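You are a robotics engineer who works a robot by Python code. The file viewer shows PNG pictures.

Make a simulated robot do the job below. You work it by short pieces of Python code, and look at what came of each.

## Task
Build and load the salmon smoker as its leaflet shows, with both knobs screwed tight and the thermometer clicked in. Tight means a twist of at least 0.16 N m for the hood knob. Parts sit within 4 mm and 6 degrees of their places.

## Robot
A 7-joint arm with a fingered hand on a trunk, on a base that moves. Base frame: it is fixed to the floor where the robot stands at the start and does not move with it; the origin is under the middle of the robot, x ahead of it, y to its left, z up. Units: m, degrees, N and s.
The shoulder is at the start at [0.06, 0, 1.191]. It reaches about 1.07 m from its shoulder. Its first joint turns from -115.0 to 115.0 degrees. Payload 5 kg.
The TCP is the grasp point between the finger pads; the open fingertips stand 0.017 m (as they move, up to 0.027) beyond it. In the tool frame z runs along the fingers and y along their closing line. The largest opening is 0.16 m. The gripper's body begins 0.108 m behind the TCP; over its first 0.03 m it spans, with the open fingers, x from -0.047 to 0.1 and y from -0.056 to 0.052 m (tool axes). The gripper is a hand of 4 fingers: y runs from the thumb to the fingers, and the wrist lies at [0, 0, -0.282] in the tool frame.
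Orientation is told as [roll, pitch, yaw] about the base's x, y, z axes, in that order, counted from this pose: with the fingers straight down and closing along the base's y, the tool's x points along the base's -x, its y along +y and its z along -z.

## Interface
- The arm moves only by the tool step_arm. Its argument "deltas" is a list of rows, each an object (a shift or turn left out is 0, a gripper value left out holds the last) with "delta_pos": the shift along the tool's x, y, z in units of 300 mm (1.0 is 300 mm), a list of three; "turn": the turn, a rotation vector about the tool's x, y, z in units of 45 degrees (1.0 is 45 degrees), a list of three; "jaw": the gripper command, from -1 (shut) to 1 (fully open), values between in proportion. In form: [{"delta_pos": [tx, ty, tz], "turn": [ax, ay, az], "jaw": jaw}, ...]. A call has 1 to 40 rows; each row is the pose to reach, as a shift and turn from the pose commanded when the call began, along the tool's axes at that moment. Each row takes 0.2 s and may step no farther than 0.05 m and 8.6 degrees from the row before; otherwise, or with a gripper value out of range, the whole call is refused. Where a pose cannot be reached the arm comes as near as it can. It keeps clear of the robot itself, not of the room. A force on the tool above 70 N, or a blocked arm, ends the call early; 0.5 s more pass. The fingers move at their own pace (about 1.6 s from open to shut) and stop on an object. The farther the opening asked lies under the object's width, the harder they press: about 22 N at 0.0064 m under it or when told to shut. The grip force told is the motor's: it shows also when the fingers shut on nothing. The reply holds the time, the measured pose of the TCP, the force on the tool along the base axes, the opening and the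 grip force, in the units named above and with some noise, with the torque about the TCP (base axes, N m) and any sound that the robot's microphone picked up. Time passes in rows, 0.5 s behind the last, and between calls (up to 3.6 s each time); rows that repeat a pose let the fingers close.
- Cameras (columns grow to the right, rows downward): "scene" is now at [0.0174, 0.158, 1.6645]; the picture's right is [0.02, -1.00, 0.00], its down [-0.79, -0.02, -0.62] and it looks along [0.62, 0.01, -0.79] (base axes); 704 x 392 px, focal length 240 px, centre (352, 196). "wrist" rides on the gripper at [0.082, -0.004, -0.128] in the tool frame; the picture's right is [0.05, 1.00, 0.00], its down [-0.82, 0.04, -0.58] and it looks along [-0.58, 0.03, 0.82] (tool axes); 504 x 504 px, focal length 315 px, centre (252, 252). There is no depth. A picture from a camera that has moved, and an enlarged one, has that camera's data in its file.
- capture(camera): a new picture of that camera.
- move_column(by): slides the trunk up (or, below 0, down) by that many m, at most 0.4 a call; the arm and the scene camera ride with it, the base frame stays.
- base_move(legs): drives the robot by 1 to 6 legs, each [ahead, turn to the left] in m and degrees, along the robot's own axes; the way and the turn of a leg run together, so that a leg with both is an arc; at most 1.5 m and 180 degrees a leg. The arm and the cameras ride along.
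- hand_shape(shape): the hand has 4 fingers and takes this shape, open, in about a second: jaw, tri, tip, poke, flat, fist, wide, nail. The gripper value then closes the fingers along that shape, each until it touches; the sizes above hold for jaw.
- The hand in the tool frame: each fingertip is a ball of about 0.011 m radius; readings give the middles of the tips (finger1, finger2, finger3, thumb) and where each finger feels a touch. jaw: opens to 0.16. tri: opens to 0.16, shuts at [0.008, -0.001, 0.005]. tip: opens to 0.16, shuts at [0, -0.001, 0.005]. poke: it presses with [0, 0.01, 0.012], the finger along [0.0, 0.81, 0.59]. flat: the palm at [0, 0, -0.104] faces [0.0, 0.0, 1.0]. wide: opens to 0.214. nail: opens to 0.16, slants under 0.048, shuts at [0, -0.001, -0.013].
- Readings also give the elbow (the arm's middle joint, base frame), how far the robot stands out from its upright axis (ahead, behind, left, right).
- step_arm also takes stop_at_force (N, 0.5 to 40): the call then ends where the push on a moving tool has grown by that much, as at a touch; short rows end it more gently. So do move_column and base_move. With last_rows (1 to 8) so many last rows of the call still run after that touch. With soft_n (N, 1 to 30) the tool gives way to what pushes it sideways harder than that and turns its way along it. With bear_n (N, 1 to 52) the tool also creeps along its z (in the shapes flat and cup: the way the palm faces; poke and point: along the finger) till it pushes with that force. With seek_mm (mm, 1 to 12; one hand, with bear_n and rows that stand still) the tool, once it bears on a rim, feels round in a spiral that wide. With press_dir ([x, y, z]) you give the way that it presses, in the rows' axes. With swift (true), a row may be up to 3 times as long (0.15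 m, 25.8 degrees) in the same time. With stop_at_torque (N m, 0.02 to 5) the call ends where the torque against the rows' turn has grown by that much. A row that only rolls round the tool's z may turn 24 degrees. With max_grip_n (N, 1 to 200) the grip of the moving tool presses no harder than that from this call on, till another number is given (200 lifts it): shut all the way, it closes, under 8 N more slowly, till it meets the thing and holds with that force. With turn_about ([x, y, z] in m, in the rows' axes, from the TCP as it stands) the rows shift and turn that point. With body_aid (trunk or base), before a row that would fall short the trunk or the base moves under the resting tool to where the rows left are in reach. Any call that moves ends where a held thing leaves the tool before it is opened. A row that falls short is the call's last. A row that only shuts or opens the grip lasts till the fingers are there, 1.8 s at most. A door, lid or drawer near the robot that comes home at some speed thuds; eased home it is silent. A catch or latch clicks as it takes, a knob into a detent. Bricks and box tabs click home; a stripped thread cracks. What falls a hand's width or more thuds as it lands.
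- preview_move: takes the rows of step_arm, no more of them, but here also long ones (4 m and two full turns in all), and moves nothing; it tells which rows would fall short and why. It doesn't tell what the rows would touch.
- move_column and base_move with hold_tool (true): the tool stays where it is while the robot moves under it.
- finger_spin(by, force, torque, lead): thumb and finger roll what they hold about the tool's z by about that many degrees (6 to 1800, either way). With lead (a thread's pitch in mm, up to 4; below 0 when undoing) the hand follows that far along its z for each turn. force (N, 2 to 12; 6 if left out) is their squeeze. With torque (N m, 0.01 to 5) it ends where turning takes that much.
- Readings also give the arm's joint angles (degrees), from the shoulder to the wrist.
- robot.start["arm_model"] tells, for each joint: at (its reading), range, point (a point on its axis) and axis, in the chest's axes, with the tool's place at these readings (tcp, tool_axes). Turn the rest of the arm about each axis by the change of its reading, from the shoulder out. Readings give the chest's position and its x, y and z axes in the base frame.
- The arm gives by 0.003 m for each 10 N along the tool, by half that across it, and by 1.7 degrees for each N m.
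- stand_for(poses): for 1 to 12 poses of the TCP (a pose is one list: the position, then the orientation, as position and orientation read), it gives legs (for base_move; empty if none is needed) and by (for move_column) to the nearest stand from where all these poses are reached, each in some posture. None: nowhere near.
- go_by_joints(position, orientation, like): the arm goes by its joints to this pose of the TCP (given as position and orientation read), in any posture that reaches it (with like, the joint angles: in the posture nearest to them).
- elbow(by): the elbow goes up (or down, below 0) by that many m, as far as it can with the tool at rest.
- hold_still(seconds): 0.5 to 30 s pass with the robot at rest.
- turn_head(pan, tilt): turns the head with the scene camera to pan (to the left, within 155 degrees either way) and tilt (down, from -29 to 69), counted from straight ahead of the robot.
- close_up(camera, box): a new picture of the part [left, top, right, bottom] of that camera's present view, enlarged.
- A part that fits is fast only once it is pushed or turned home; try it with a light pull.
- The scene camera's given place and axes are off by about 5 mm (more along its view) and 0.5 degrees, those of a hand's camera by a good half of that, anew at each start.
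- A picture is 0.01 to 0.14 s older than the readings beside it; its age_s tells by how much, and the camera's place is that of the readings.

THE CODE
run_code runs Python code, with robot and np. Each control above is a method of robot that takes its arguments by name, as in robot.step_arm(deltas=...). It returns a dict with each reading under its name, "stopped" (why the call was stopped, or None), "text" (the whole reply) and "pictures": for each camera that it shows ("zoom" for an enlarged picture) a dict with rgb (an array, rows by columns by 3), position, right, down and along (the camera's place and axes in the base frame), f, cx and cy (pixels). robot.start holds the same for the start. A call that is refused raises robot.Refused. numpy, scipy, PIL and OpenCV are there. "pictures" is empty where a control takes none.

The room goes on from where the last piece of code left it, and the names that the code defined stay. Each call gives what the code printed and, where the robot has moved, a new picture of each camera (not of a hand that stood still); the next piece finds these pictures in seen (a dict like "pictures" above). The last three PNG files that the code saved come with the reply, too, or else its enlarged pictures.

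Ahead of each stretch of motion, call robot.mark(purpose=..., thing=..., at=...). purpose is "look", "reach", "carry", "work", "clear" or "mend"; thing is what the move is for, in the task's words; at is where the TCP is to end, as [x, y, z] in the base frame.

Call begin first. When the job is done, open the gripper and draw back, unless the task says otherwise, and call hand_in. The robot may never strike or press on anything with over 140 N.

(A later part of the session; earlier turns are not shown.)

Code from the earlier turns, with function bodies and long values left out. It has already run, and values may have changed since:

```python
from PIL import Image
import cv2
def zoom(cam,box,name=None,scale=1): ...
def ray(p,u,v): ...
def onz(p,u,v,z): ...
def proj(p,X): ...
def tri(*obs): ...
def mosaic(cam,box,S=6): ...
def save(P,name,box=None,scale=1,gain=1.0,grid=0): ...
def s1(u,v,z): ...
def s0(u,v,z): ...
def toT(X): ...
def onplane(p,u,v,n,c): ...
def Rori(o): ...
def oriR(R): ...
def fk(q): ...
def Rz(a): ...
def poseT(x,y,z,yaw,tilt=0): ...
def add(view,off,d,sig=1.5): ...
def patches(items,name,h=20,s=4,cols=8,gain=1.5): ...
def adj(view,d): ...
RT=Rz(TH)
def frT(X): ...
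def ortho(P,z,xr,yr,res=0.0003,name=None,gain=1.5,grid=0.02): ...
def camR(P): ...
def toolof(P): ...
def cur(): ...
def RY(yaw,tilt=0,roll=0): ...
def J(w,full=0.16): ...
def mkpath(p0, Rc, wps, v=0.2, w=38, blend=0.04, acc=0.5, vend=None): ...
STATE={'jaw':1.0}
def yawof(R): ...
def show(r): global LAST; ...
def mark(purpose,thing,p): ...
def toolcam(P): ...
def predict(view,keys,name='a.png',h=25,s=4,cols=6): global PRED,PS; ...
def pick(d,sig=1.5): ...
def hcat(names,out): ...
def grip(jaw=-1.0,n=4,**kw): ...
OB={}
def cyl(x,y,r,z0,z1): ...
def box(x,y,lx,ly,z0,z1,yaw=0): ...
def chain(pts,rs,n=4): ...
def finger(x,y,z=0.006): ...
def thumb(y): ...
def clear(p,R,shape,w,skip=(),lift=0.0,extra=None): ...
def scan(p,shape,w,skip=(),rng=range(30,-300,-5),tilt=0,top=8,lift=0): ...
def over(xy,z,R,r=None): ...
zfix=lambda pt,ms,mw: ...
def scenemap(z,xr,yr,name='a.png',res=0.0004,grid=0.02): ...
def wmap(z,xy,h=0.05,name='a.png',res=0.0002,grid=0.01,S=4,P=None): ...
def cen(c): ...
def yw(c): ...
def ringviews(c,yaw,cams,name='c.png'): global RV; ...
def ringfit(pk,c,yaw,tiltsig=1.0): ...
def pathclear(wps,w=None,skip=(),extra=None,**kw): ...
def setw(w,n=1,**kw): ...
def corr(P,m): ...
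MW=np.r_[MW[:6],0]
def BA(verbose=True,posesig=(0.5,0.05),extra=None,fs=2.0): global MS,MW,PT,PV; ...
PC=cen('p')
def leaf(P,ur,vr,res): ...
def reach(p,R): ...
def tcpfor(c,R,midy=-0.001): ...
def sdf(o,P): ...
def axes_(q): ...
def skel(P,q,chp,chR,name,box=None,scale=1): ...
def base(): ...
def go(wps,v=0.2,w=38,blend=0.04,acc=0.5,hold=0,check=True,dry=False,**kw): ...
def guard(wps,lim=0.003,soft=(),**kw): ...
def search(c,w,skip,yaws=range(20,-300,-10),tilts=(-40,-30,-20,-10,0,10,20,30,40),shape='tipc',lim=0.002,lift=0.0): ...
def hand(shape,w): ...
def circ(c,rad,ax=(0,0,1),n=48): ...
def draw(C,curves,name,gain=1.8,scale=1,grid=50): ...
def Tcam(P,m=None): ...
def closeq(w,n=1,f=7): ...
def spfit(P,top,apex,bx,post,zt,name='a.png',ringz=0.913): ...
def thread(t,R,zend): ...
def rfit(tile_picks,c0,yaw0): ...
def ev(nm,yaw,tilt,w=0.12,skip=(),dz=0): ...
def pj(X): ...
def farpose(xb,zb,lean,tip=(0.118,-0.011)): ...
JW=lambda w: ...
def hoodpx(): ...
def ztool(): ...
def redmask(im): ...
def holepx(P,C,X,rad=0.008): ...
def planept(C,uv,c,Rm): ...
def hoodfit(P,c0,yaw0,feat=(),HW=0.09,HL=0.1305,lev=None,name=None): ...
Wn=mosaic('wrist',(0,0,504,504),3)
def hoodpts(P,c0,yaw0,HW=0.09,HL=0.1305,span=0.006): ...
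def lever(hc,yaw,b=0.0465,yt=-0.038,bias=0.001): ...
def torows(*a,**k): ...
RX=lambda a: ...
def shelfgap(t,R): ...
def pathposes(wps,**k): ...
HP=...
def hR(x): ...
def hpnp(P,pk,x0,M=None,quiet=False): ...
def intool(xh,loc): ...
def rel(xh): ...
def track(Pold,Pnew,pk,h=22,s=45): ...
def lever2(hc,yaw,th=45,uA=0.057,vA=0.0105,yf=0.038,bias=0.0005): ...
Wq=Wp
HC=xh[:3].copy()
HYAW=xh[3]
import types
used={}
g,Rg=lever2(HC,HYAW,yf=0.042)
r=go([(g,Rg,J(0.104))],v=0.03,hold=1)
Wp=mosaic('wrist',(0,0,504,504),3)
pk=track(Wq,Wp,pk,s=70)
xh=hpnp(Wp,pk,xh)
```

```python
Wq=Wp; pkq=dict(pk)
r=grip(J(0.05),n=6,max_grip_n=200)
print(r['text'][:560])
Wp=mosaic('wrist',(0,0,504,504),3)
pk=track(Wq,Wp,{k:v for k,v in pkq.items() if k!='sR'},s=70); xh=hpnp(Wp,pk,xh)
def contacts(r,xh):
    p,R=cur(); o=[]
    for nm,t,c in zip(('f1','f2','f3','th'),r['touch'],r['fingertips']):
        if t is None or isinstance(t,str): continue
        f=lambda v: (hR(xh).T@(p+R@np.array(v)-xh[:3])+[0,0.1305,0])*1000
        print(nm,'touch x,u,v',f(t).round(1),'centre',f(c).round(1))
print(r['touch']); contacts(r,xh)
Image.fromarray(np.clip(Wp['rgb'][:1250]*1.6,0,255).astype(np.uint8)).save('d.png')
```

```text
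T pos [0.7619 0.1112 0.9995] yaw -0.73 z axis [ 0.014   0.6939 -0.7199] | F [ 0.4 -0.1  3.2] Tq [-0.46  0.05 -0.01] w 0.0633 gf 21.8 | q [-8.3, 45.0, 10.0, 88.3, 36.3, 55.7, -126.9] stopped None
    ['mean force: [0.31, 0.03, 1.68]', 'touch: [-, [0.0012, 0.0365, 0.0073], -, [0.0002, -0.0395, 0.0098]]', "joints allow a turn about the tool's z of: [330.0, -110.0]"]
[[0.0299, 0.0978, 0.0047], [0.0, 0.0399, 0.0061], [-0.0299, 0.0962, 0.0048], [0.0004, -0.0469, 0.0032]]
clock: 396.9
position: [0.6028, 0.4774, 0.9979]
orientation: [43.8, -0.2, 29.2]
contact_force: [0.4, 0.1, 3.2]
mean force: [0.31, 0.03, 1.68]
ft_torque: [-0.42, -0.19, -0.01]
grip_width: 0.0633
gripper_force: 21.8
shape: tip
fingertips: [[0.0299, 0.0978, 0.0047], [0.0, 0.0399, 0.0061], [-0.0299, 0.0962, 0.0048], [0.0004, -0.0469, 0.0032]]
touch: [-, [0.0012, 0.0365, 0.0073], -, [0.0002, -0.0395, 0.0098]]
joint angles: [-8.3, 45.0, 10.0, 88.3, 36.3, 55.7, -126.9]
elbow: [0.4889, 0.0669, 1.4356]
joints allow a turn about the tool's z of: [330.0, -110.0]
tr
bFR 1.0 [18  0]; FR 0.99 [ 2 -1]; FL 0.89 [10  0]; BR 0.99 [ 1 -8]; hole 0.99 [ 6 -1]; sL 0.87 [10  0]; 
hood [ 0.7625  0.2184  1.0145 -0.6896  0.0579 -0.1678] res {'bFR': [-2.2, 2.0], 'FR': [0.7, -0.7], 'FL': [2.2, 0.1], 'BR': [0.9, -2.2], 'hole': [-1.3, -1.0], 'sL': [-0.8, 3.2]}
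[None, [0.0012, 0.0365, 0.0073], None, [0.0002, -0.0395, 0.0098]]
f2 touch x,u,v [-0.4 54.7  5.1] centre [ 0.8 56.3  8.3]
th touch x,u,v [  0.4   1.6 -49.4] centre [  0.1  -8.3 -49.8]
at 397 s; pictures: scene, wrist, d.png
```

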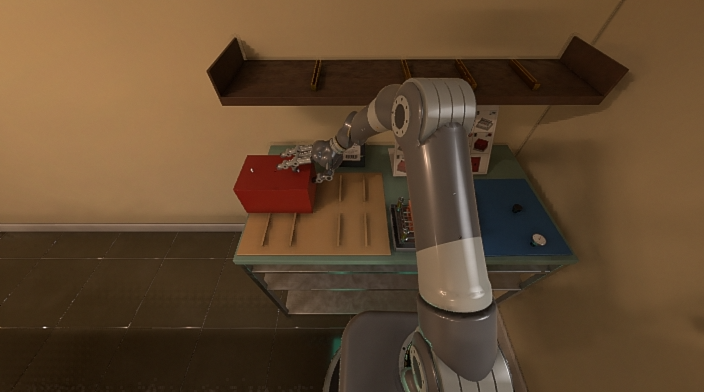

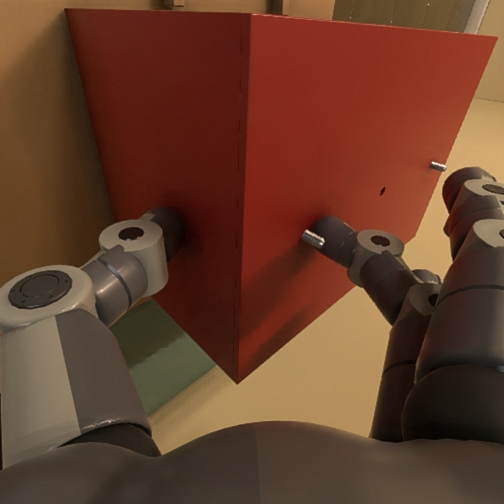

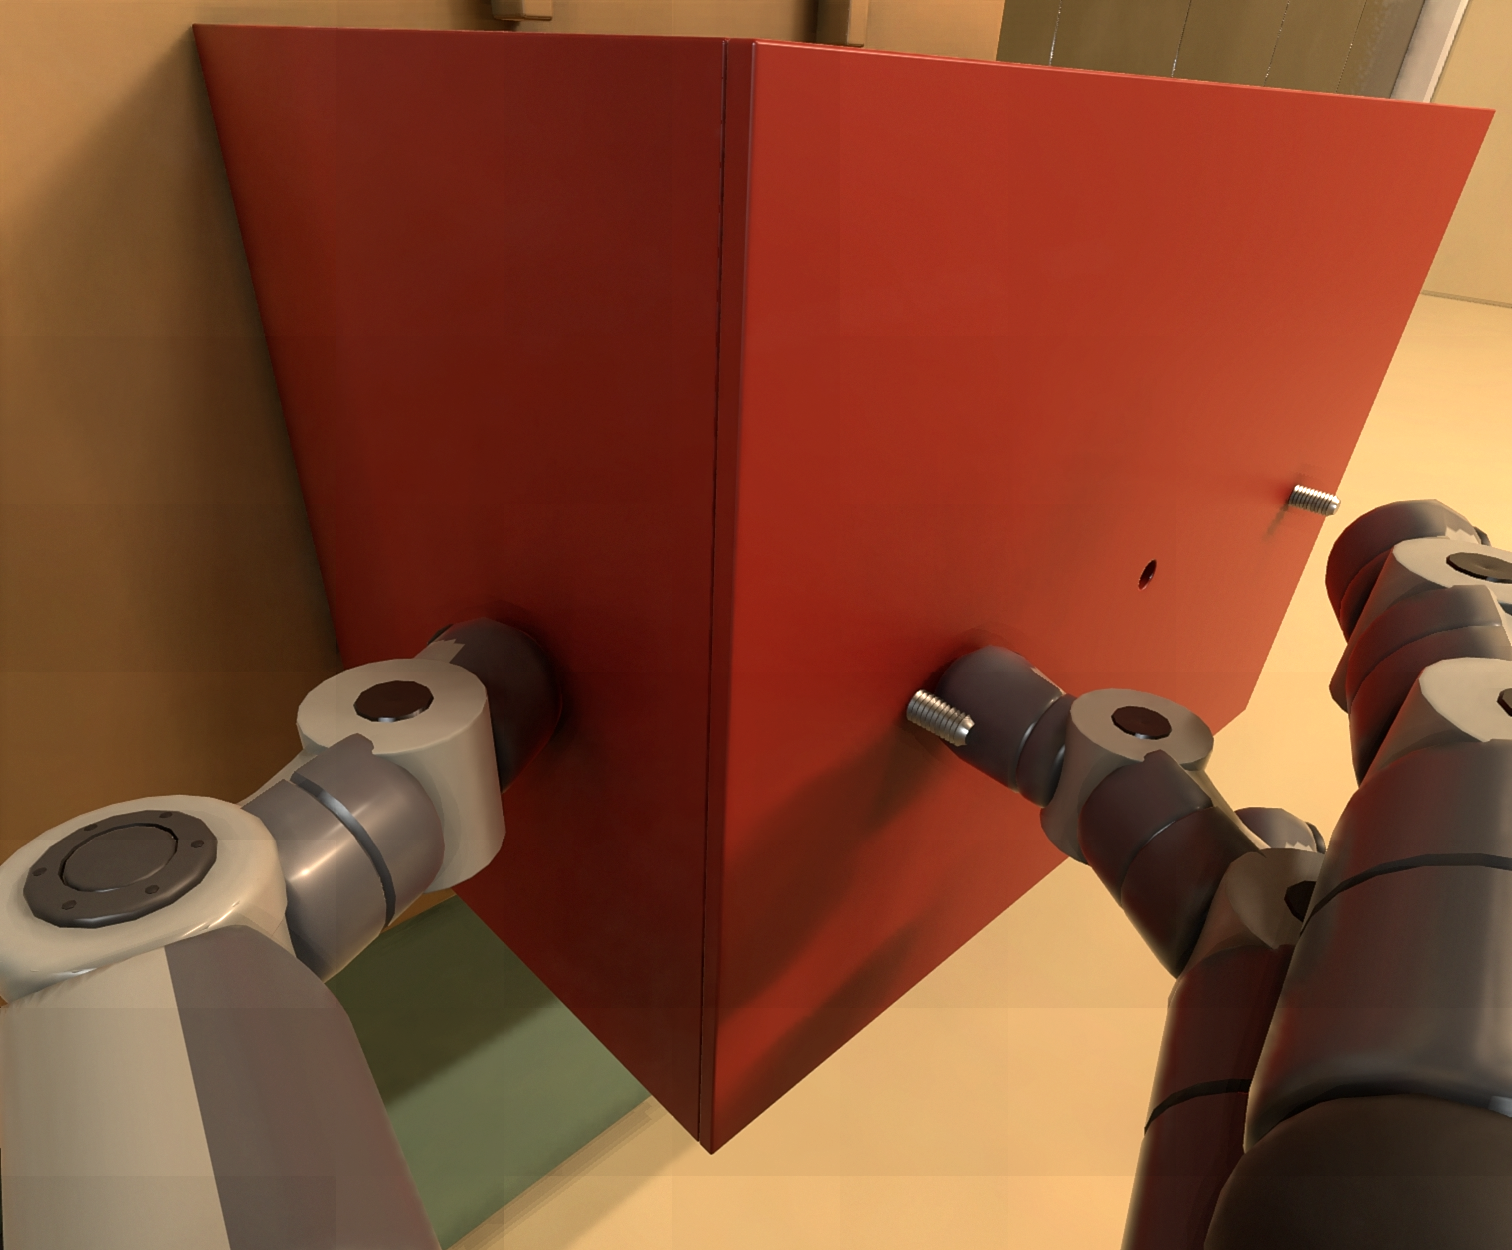

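```python
def step(d,rotx=0.0,piv=None,hold=3,v=0.01):
    global Wp,pk,xh
    p,R=cur(); STATE['aim']=None
    piv=p if piv is None else np.array(piv)
    R2=RX(rotx)@R; p2=piv+RX(rotx)@(p-piv)+np.array(d)
    r=go([(p2,R2)],v=v,w=2.5,acc=0.1,hold=hold)
    Wn=mosaic('wrist',(0,0,504,504),3)
    pk=track(Wp,Wn,pk,s=60); Wp=Wn; xh=hpnp(Wp,pk,xh,quiet=True); print('hood',xh.round(4)); contacts(r,xh)
    p,R=cur(); F=RT.T@np.array(r['mean force']) if 'mean force' in r else None
    Tq=toT(np.array(r['ft_torque']))-toT(np.zeros(3)); Fm=toT(np.array(r['mean_force'] if 'mean_force' in r else r.get('mean force',r['contact_force'])))-toT(np.zeros(3))
    e=xh[:3]+hR(xh)@np.array([0,0.1305,-0.146]); M=Tq+np.cross(p-e,Fm)
    print('F',Fm.round(2),'Tq',Tq.round(3),'W if it pivots on its left edge',round(M[0]/0.1305,2),'end heights',[(xh[:3]+hR(xh)@np.array([0,s,-0.146]))[2].round(4) for s in (0.13,-0.13)],r['fingertips'][1],r['fingertips'][3],r['gripper_force'])
    cv2.imwrite('/tmp/_x.jpg',Wp['rgb'][:8,:8])
    return r
mark('carry','hood',np.array([PC[0],PC[1]-0.107,0.998]))
r=step([0,0,0.004])
Image.fromarray(np.clip(Wp['rgb'][450:1000,300:1300]*1.6,0,255).astype(np.uint8)).save('d.png')
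```

```text
T pos [0.7609 0.1132 1.0003] yaw -0.79 z axis [ 0.0118  0.6861 -0.7274] | F [-0.3 -0.5 -2.8] Tq [-0.81  0.02 -0.02] w 0.0619 gf 22.0 | q [-8.7, 44.7, 9.6, 88.2, 35.7, 55.8, -126.0] stopped None
    ['mean force: [-0.39, 0.2, -2.68]', 'touch: [-, [0.0008, 0.0343, 0.0037], -, [0.0004, -0.0403, 0.0099]]', "joints allow a turn about the tool's z of: [330.0, -110.0]"]
bFR 0.99 [-1  1]; FR 0.99 [-21  -3]; FL 0.97 [ 0 -1]; BR 1.0 [-8 -4]; hole 0.99 [-4 -1]; sL 0.84 [-4 -1]; 
hood [ 0.7613  0.2199  1.0133 -0.6272 -0.1312 -0.1606]
f2 touch x,u,v [ 0.1 51.3  7.7] centre [ 1.3 56.3  8.4]
th touch x,u,v [  0.2   1.4 -48.1] centre [  0.   -7.2 -48.9]
F [-0.24  0.37 -2.68] Tq [-0.81   0.018 -0.02 ] W if it pivots on its left edge -1.72 end heights [np.float64(0.867), np.float64(0.8676)] [-0.0003, 0.0384, 0.0067] [0.0006, -0.0471, 0.0046] 22.0
at 398 s; pictures: scene, wrist, d.png
```

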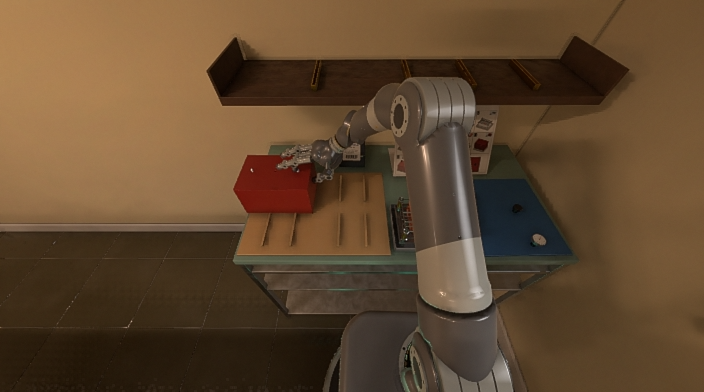

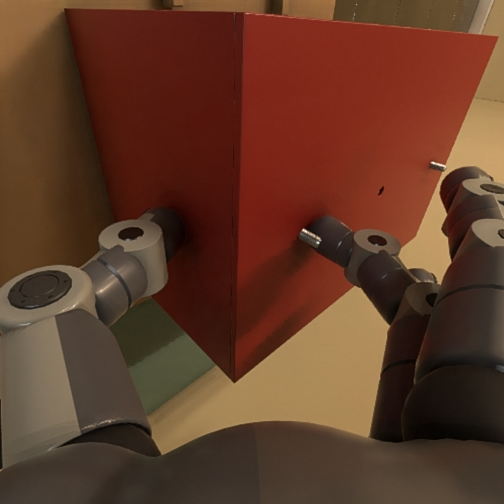

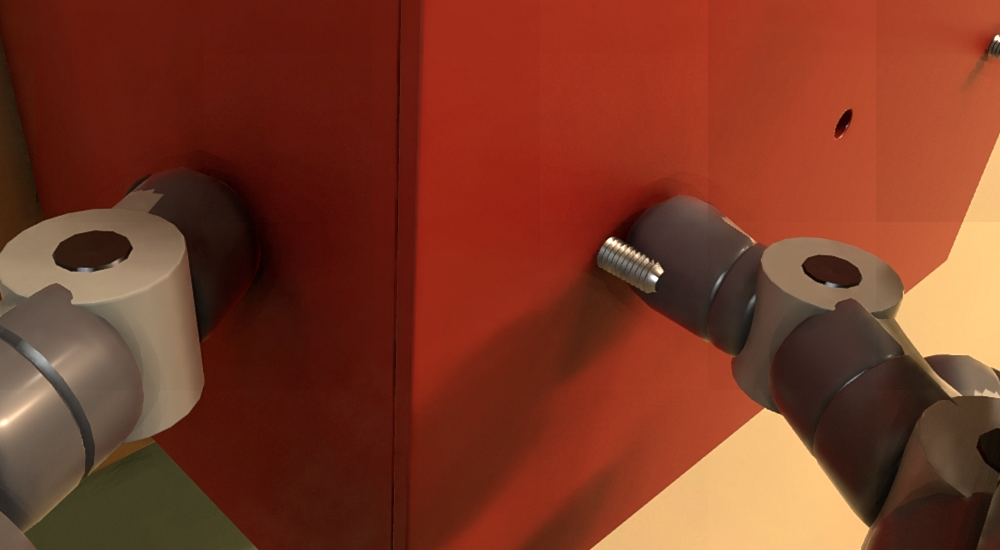

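```python
r=step([0,0,0.004])
Image.fromarray(np.clip(Wp['rgb'][450:1000,300:1300]*1.6,0,255).astype(np.uint8)).save('d.png')
```

```text
T pos [0.7614 0.1128 1.0027] yaw -0.89 z axis [ 0.0132  0.6835 -0.7298] | F [ 0.2  0.3 -7.7] Tq [-0.88  0.02 -0.01] w 0.0607 gf 22.1 | q [-8.9, 44.3, 9.5, 88.2, 35.3, 55.9, -125.7] stopped None
    ['mean force: [0.14, -0.1, -8.32]', 'touch: [-, [0.0008, 0.0318, 0.0031], -, [-0.0001, -0.0406, 0.0103]]', "joints allow a turn about the tool's z of: [330.0, -110.0]"]
bFR 0.99 [-2  0]; FR 0.99 [-33  -2]; FL 0.82 [ 0 -8]; BR 0.99 [-10  -7]; hole 0.99 [-4 -3]; sL 0.95 [ 3 -3]; 
hood [ 0.7611  0.2186  1.0142 -0.431   0.3881 -0.2994]
f2 touch x,u,v [ 0.5 50.1  8.5] centre [ 1.2 56.5  8.4]
th touch x,u,v [  0.7   1.9 -45.9] centre [  0.5  -8.6 -46.7]
F [ 0.07 -0.16 -8.32] Tq [-0.877  0.022 -0.01 ] W if it pivots on its left edge 8.57 end heights [np.float64(0.8691), np.float64(0.8673)] [0.0002, 0.0364, 0.0075] [0.0, -0.0488, 0.0038] 22.1
at 400 s; pictures: scene, wrist, d.png
```

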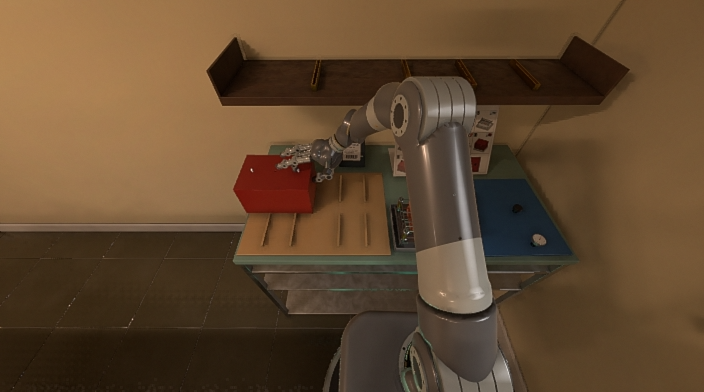

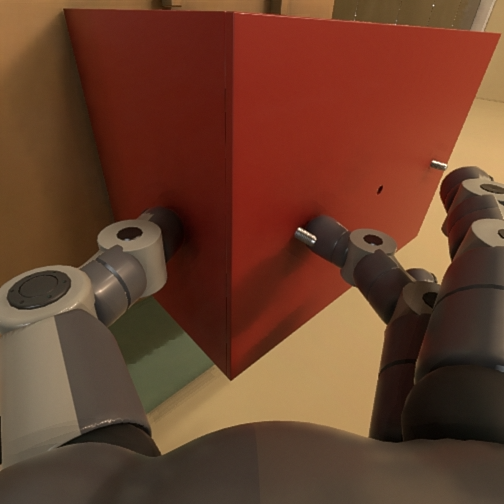

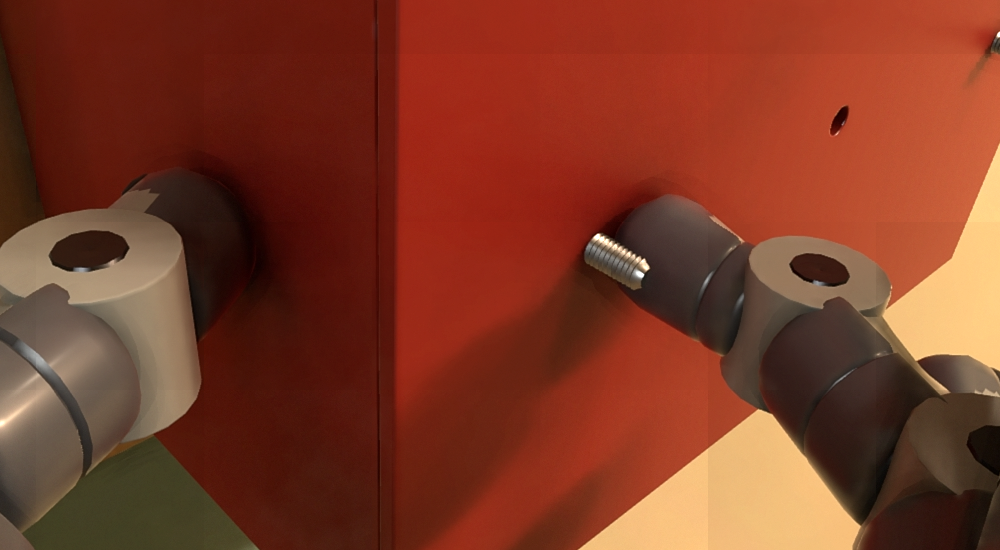

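```python
r=step([0,0,0.012],v=0.015)
Image.fromarray(np.clip(Wp['rgb'][450:1000,300:1300]*1.6,0,255).astype(np.uint8)).save('d.png')
```

```text
T pos [0.7624 0.1111 1.0186] yaw -0.08 z axis [ 0.0106  0.7029 -0.7112] | F [ 0.1 -0.5 -8.3] Tq [-0.91 -0.03 -0.03] w 0.0597 gf 22.2 | q [-7.6, 43.5, 10.4, 88.2, 35.3, 57.5, -126.8] stopped None
    ['mean force: [0.13, 0.08, -8.3]', 'touch: [-, [0.0005, 0.0312, 0.0033], -, [-0.0003, -0.0418, 0.01]]', "joints allow a turn about the tool's z of: [330.0, -110.0]"]
bFR 0.9 [9 3]; FR 0.97 [-12  -3]; FL 0.95 [ 0 -5]; BR 0.99 [ 0 -2]; hole 0.99 [ 0 -2]; sL 0.97 [ 3 -3]; 
hood [ 0.7606  0.2169  1.0326  0.1589  2.3719 -1.0046]
f2 touch x,u,v [ 1.2 49.5  8.9] centre [ 1.6 56.2  9.3]
th touch x,u,v [  0.9   0.  -45.2] centre [  0.5  -9.3 -45.3]
F [ 0.15  0.   -8.3 ] Tq [-0.907 -0.03  -0.03 ] W if it pivots on its left edge 8.45 end heights [np.float64(0.8922), np.float64(0.8814)] [0.0002, 0.0364, 0.0075] [0.0, -0.0488, 0.0038] 22.2
at 402 s; pictures: scene, wrist, d.png
```

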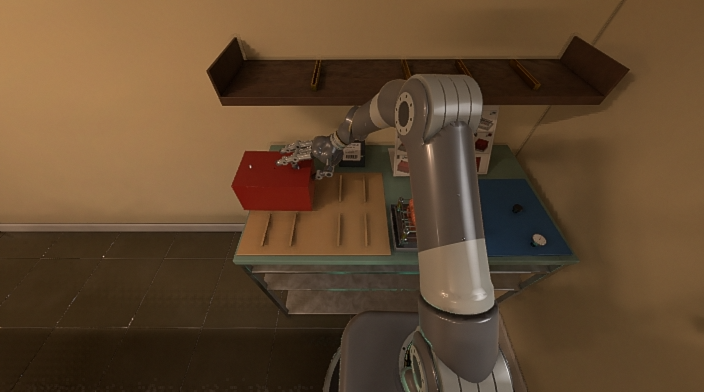

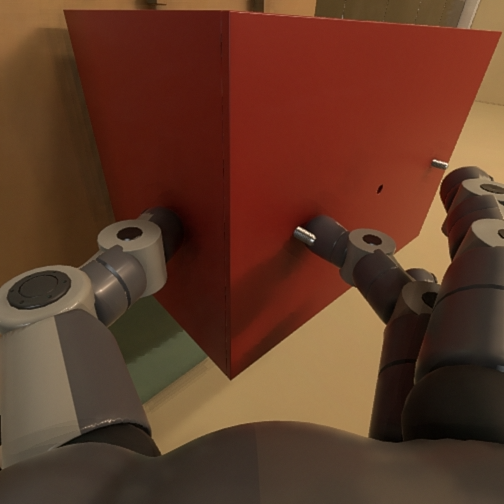

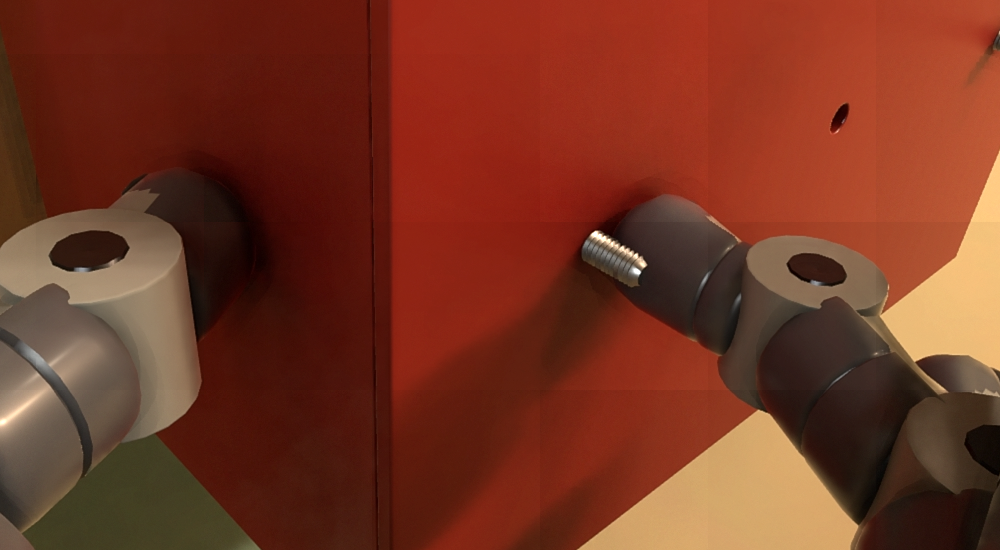

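```python
Za=mosaic('wrist',(140,190,400,270),5)
r=robot.hold_still(seconds=3.0); print(r['mean force'] if 'mean force' in r else '',r['touch'],r['fingertips'],r['gripper_force'],r['grip_width'])
Zb=mosaic('wrist',(140,190,400,270),5)
Wn=mosaic('wrist',(0,0,504,504),3)
pk=track(Wp,Wn,pk,s=30); Wp=Wn
Image.fromarray(np.clip(np.vstack([Za['rgb'],Zb['rgb']])*1.6,0,255).astype(np.uint8)).save('a.png')
Image.fromarray(np.clip(Wp['rgb'][:1250]*1.6,0,255).astype(np.uint8)).save('d.png')
```

```text
Traceback (most recent call last):
  File "code176", line 2, in <module>
    r=robot.hold_still(seconds=3.0); print(r['mean force'] if 'mean force' in r else '',r['touch'],r['fingertips'],r['gripper_force'],r['grip_width'])
                                                                                        ~^^^^^^^^^
KeyError: 'touch'
at 405 s; pictures: scene, wrist, 2214_zoom.png, 2215_zoom.png, 2216_zoom.png
```

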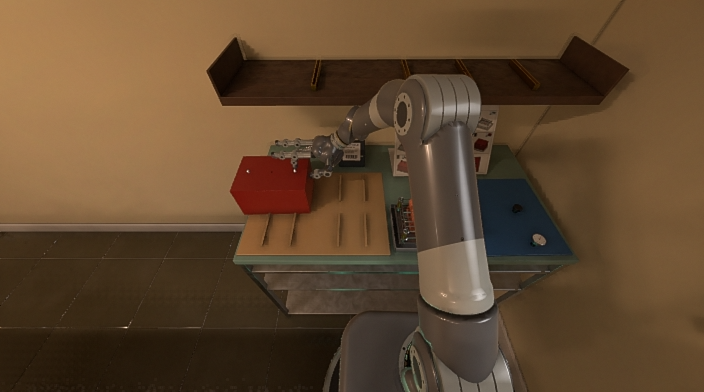

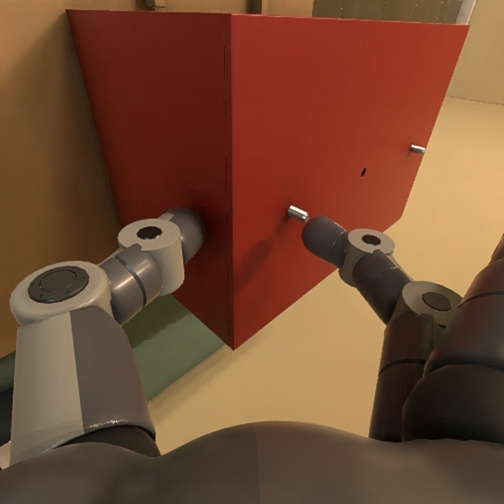

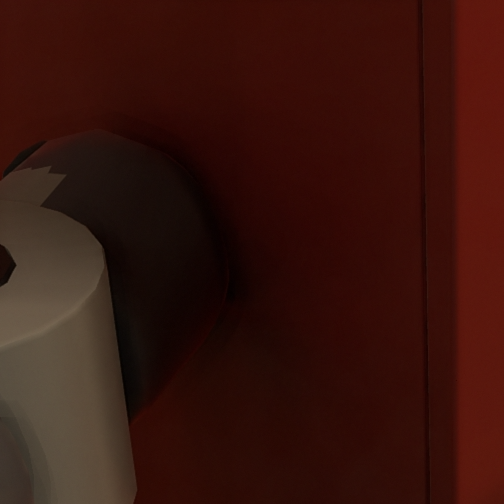

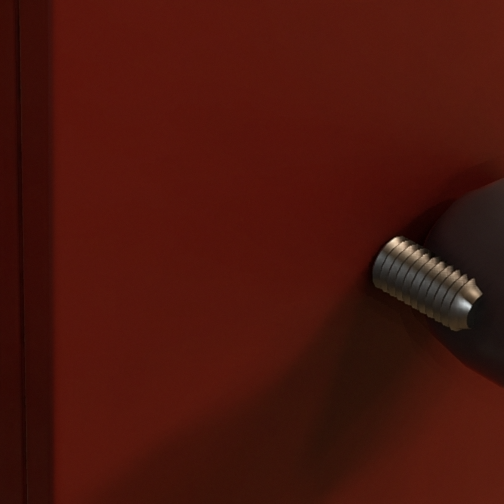

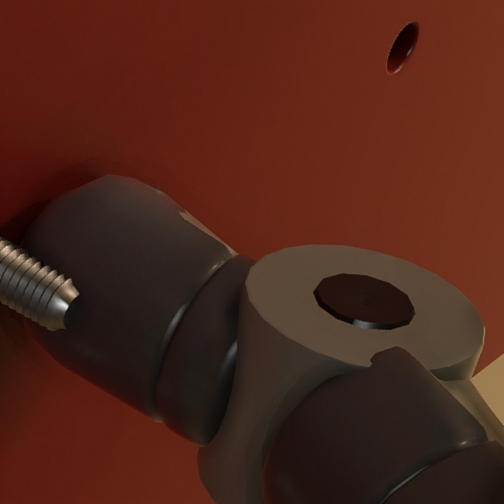

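```python
print(r['text'])
Wp=mosaic('wrist',(0,0,504,504),3)
Sx=mosaic('scene',(220,130,360,270),6)
Image.fromarray(np.clip(Sx['rgb']*1.5,0,255).astype(np.uint8)).save('a.png')
Image.fromarray(np.clip(Wp['rgb'][:1250]*1.6,0,255).astype(np.uint8)).save('d.png')
```

```text
clock: 404.7
position: [0.6042, 0.4774, 1.0178]
orientation: [44.9, -0.1, 29.5]
contact_force: [0.0, 0.0, 0.9]
mean force: [0.08, -0.02, -1.96]
ft_torque: [0.03, 0.0, 0.01]
grip_width: 0.0499
gripper_force: 0.1
shape: tip
fingertips: [[0.0305, 0.1253, -0.0147], [-0.0002, 0.0348, 0.0064], [-0.0297, 0.1244, -0.0146], [-0.0006, -0.0381, 0.0038]]
joint angles: [-8.2, 43.5, 9.4, 88.1, 36.1, 58.4, -127.4]
elbow: [0.484, 0.0592, 1.4462]
trunk travel left (down, up): [-0.8, 0.19]
robot x, y, heading: [0.2007, -0.1433, 28.4]
stands out: [0.72, 0.302, 0.446, 0.345]
chest position: [0.2003, -0.1455, 1.1916]
chest axes: [[0.8795, 0.4759, -0.0001], [-0.4759, 0.8795, -0.0001], [0.0, 0.0002, 1.0]]
head pan, tilt: [1.1, 52.0]
at 405 s; pictures: a.png, d.png
```

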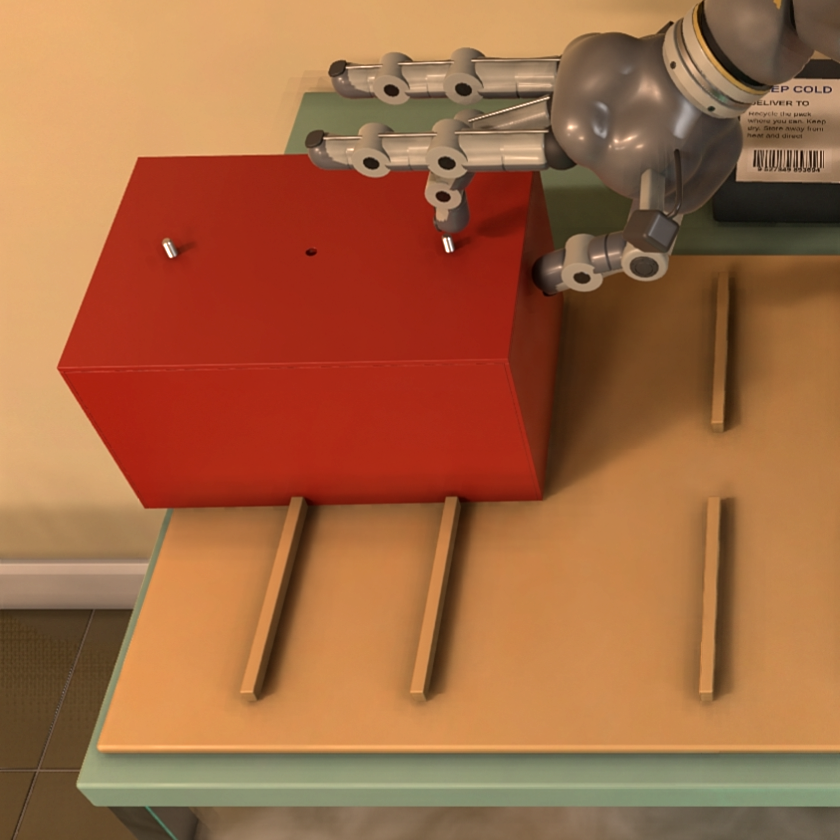

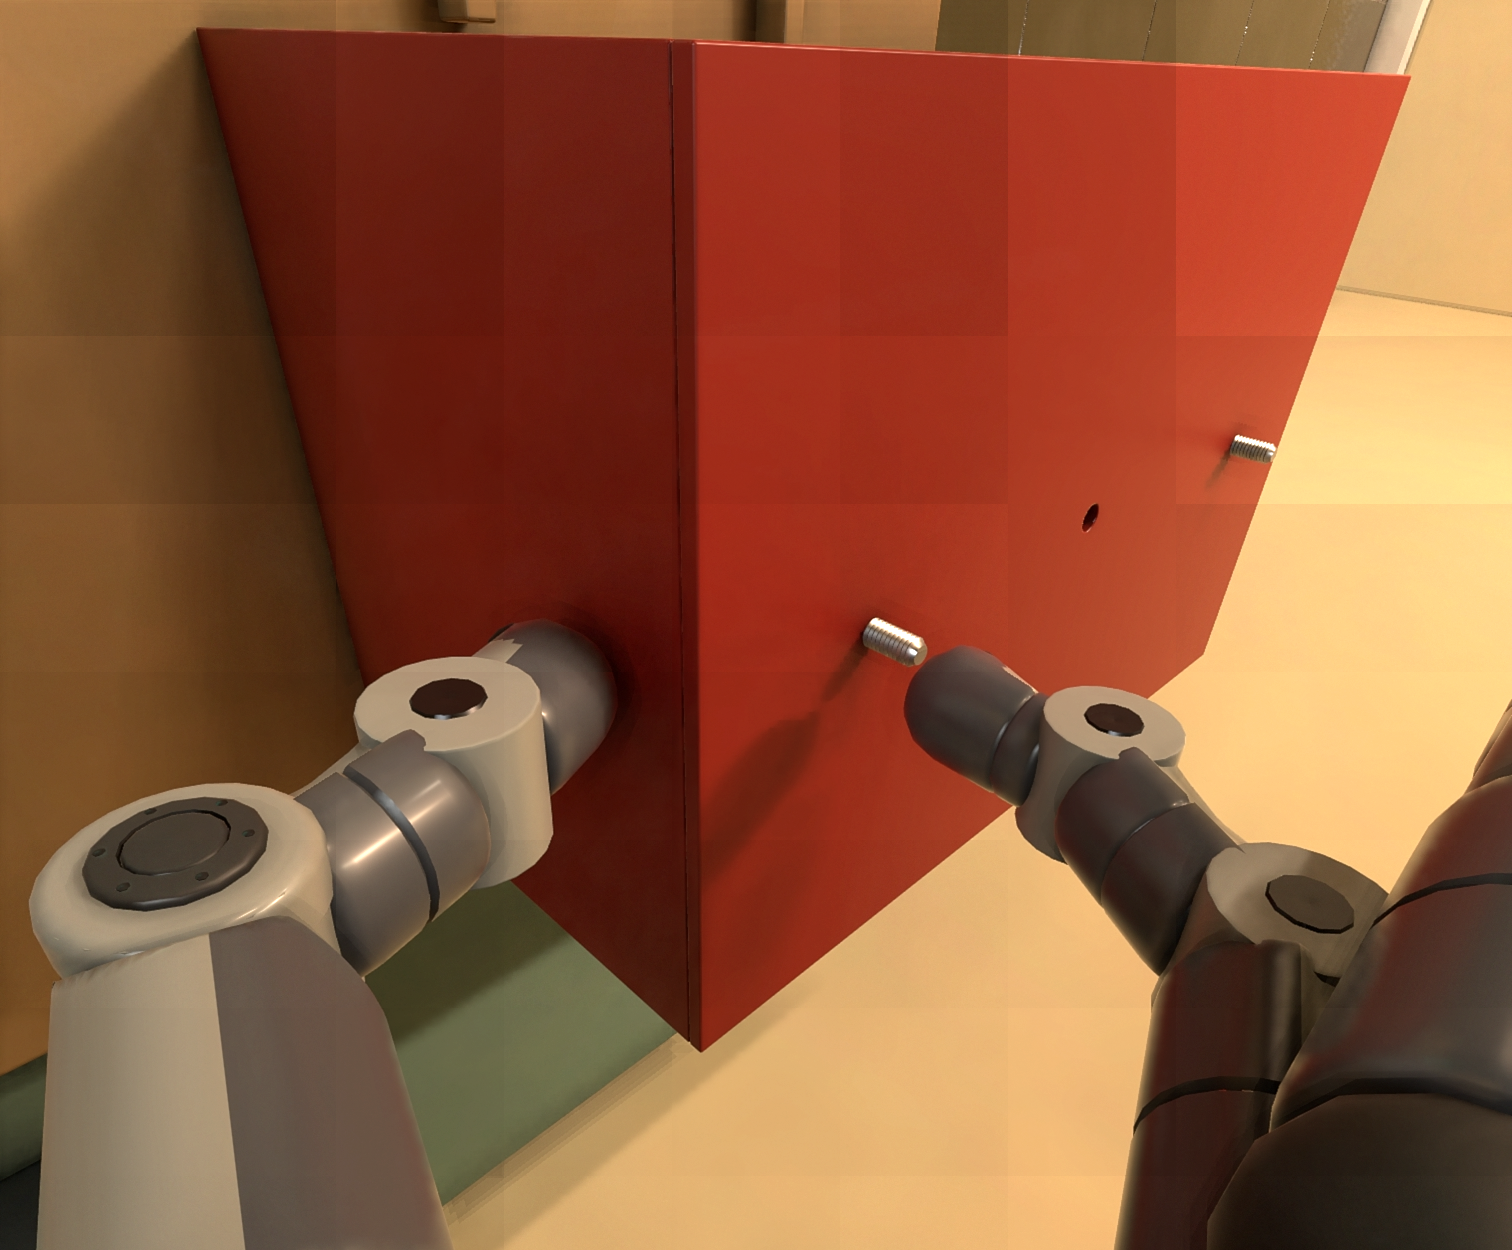

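```python
xlast=xh.copy()
pk={'bFR':(196,28),'FR':(696,41),'FL':(1411,75),'BR':(701,1052),'hole':(1091,518),'sR':(919,653),'sL':(1275,452),'BL':(1204,655)}
xh=hpnp(Wp,pk,[0.756,0.222,1.014,1,0,0])
p,R=cur()
f=lambda v: (hR(xh).T@(p+R@np.array(v)-xh[:3])+[0,0.1305,0])*1000
print('finger x,u,v',f([-0.0002,0.0348,0.0064]),'thumb',f([-0.0006,-0.0381,0.0038]))
for nm in ('sR','sL','bFR','bFL'): print(nm,(xlast[:3]+hR(xlast)@np.array(HP[nm])).round(4),(xh[:3]+hR(xh)@np.array(HP[nm])).round(4))
```

```text
hood [0.7573 0.2306 1.0143 1.088  0.2031 0.0534] res {'bFR': [-1.1, -0.0], 'FR': [-2.0, 0.2], 'FL': [0.5, 1.5], 'BR': [-0.3, -1.9], 'hole': [-0.9, -1.2], 'sR': [5.2, -0.0], 'sL': [0.1, 3.2], 'BL': [-0.2, -1.8]}
finger x,u,v [ 2.1516 40.0919 25.4429] thumb [  1.0119 -13.407  -24.1343]
sR [0.7607 0.1315 1.0418] [0.7589 0.1455 1.0267]
sL [0.7601 0.3013 1.0488] [0.7557 0.3155 1.0273]
bFR [0.6736 0.0923 0.8798] [0.6697 0.0989 0.8679]
bFL [0.6727 0.3531 0.8906] [0.6647 0.3599 0.8688]
at 405 s; pictures: none, as the robot has not moved
```

```python
HC=xh[:3].copy(); HYAW=xh[3]
OB['hood']=box(HC[0],HC[1],0.09,0.1305,0.867,HC[2],HYAW)
sR=HC+Rz(HYAW)@np.array([0,-0.085,0]); sL=HC+Rz(HYAW)@np.array([0,0.085,0])
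OB['stud1']=cyl(sL[0],sL[1],0.003,1.01,1.0265); OB['stud2']=cyl(sR[0],sR[1],0.003,1.01,1.0265)
p,R=cur(); STATE['aim']=None
K2=np.array([0.7395,-0.5405,0.8965])
Rg=RY(-90); g=tcpfor(np.array([K2[0],K2[1],0.8895]),Rg)
wps=[(p-0.035*R[:,2],R,J(0.06)),(np.array([0.73,-0.1,1.06]),RX(30)@RY(-35),J(0.055)),(np.array([0.73,-0.42,1.05]),RX(5)@RY(-82),J(0.05)),(np.array([0.74,-0.535,1.0]),Rg,J(0.05)),(g+[0,0,0.04],Rg,J(0.05))]
print([round(float(shelfgap(a[0],a[1])),3) for a in pathposes(wps,v=0.22,blend=0.03)])
print(pathclear(wps,skip=['plate','rack1','shelf'],blend=0.03))
mark('reach','knob',g)
r=go(wps,v=0.22,w=40,blend=0.03,hold=1)
Wp=mosaic('wrist',(0,0,504,440),3)
wmap(0.8965,K2[:2],0.04,name='a.png',res=0.0001,P=Wp)
```

```text
[0.017, 0.017, 0.025, 0.033, 0.041, 0.04, 0.04, 0.042, 0.043, 0.044, 0.045, 0.045, 0.046, 0.046, 0.051, 0.048, 0.039, 0.035, 0.035, 0.036]
[(0.0091, 'stud2', array([0.761, 0.106, 1.025])), (0.0255, 'knob2', array([ 0.74 , -0.54 ,  0.934])), (0.0456, 'pBR', array([ 0.735, -0.475,  1.026]))]
T pos [ 0.7422 -0.5401  0.9355] yaw -90.22 z axis [ 0.0034 -0.004  -1.    ] | F [0.1 0.1 0.7] Tq [-0.01  0.01 -0.02] w 0.0511 gf 0.1 | q [8.1, 52.7, -30.2, 77.2, 9.9, 67.3, -63.5] stopped None
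    ["joints allow a turn about the tool's z of: [300.0, -140.0]"]
at 409 s; pictures: scene, wrist, a.png
```

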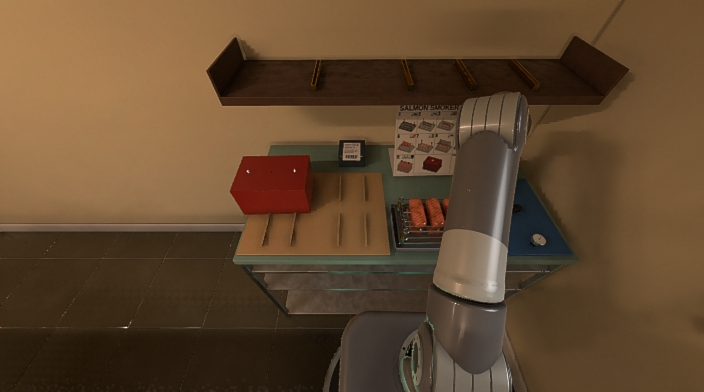

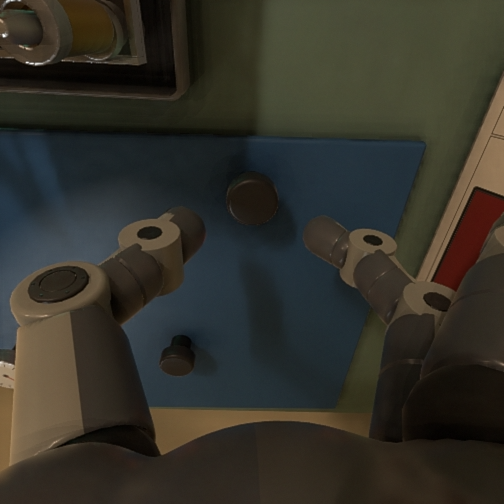

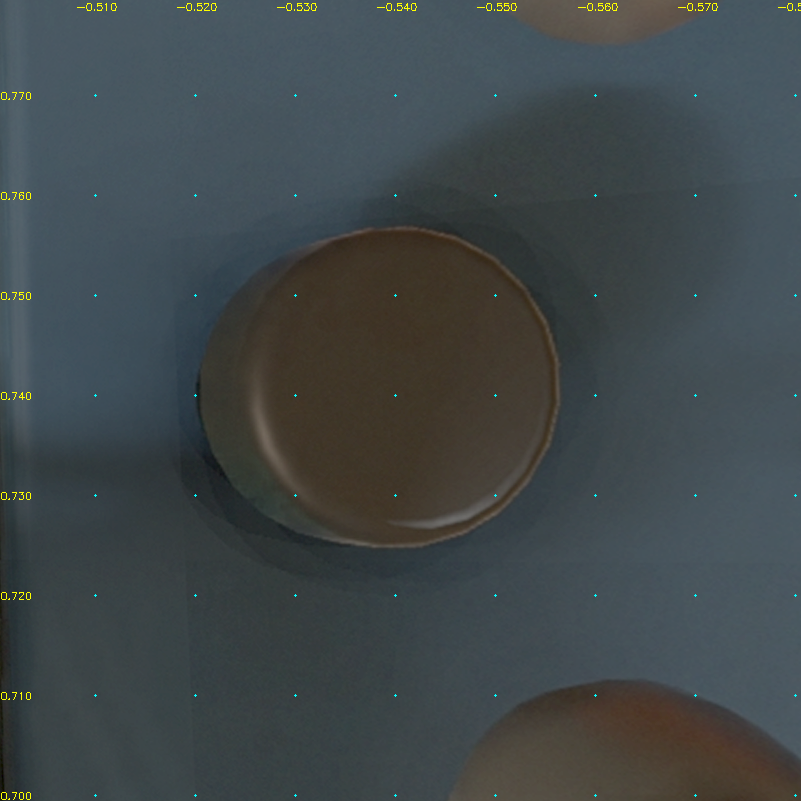

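```python
K2=np.array([0.7409,-0.5407,0.8965])
g=tcpfor(np.array([K2[0],K2[1],0.8903]),Rg)
r=go([(g+[0,0,0.02],Rg,J(0.046)),(g,Rg,J(0.046))],v=0.06,blend=0.008,hold=1)
Wp=mosaic('wrist',(130,130,400,320),4)
p,R=cur(); C=corr(Wp,MW)
wmap(0.8965,K2[:2],0.04,name='a.png',res=0.0001,P=Wp)
print(r['fingertips'],toT(np.array(r['position'])))
```

```text
T pos [ 0.7418 -0.5404  0.8969] yaw -89.61 z axis [ 0.0023 -0.0037 -1.    ] | F [ 0.4 -0.1  0.4] Tq [-0.    0.04  0.01] w 0.0444 gf 0.1 | q [8.6, 56.2, -29.7, 77.0, 12.9, 63.9, -64.1] stopped None
    ["joints allow a turn about the tool's z of: [290.0, -140.0]"]
[[0.0301, 0.1237, -0.0147], [0.0, 0.0331, 0.0073], [-0.0297, 0.1244, -0.0146], [0.0005, -0.0363, 0.0045]] [ 0.7417 -0.5412  0.8972]
at 411 s; pictures: scene, wrist, a.png
```

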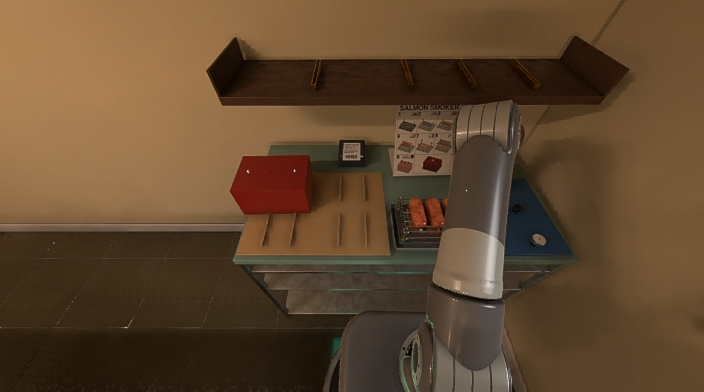

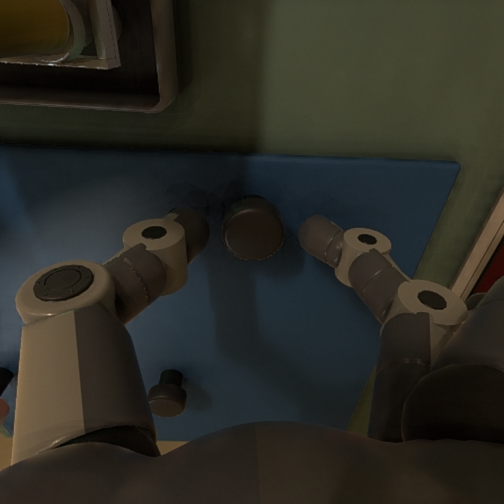

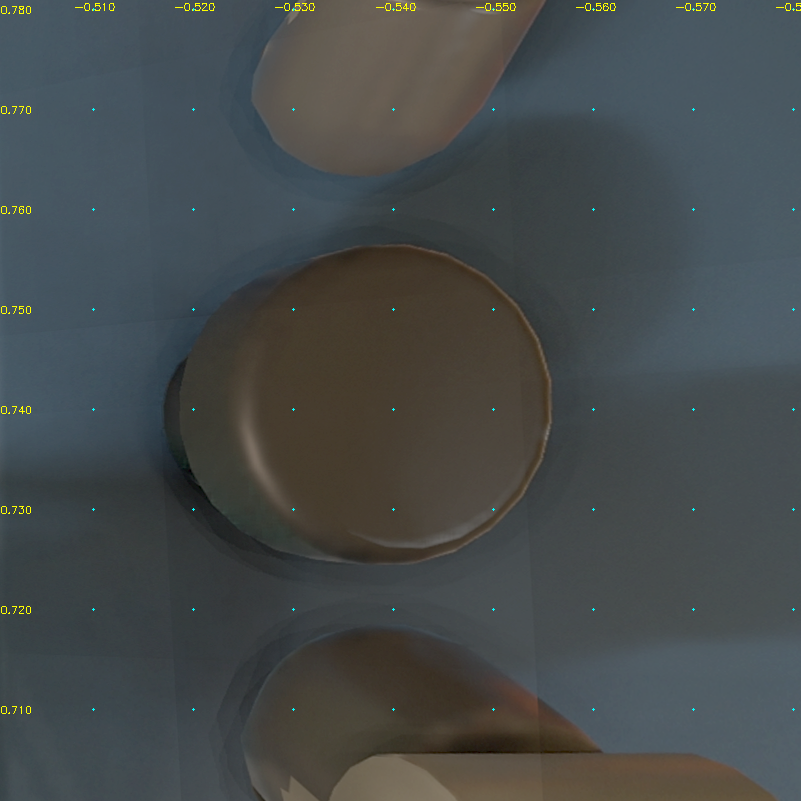

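```python
r=grip(J(0.02),n=2,max_grip_n=10)
assert r['gripper_force']>5
p,R=cur(); KZ=p[2]-0.8675; OB.pop('knob2',None)
print('TCP above knob foot',KZ)
Rk=RY(-90)
hv=tcpfor(np.array([sR[0],sR[1],1.0]),Rk); hv[2]=1.0267+KZ+0.008
mark('carry','knob',hv-[0,0,0.012])
wps=[(p+[0,0,0.05],R),(np.array([0.742,-0.49,1.03]),Rk),(np.array([0.745,-0.05,1.075]),Rk),(np.array([0.757,0.125,1.078]),Rk),(hv,Rk)]
print([round(float(shelfgap(a[0],a[1])),3) for a in pathposes(wps,v=0.22,blend=0.03)])
print(pathclear(wps,w=0.032,skip=['plate','rack1','shelf'],blend=0.03),reach(hv,Rk))
r=go(wps,v=0.22,w=40,blend=0.03,hold=1)
Wp=mosaic('wrist',(0,0,504,504),3)
Image.fromarray(np.clip(Wp['rgb'][:1250]*1.6,0,255).astype(np.uint8)).save('d.png')
```

```text
T pos [ 0.7424 -0.5425  0.8978] yaw -89.67 z axis [ 0.0015 -0.0047 -1.    ] | F [-0.7 -0.6  1.6] Tq [0.02 0.05 0.03] w 0.0266 gf 9.8 | q [8.6, 56.4, -29.7, 76.8, 12.9, 64.0, -64.1] stopped None
    ['mean force: [-0.05, 0.04, 0.33]', 'touch: [-, [0.0012, 0.0145, 0.007], -, [0.0015, -0.0164, 0.0052]]', "joints allow a turn about the tool's z of: [290.0, -140.0]"]
[[0.0297, 0.1084, -0.0023], [0.0002, 0.022, 0.0058], [-0.031, 0.109, -0.0016], [-0.0003, -0.0262, 0.0043]]
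TCP above knob foot 0.03029390732961934
[0.043, 0.035, 0.033, 0.036, 0.041, 0.041, 0.04, 0.04, 0.037, 0.035, 0.032, 0.03, 0.028, 0.027, 0.025, 0.023, 0.02, 0.017, 0.014, 0.014, 0.015]
[(0.0289, 'stud2', array([0.76 , 0.146, 1.065])), (0.0304, 'leaf', array([ 0.742, -0.543,  0.905])), (0.0555, 'pBR', array([ 0.742, -0.506,  1.006]))] 0.7233289775841998
T pos [0.7611 0.1462 1.0622] yaw -89.85 z axis [-0.0004  0.0008 -1.    ] | F [-0.3 -0.4 -1.4] Tq [-0.    0.01 -0.04] w 0.0261 gf 10.1 | q [-47.9, 52.1, -30.2, 56.8, -2.8, 91.2, -6.7] stopped None
    ['touch: [-, [0.0008, 0.0152, 0.0074], -, [0.0022, -0.0158, 0.0056]]', "joints allow a turn about the tool's z of: [240.0, -180.0]"]
at 417 s; pictures: scene, wrist, d.png
```

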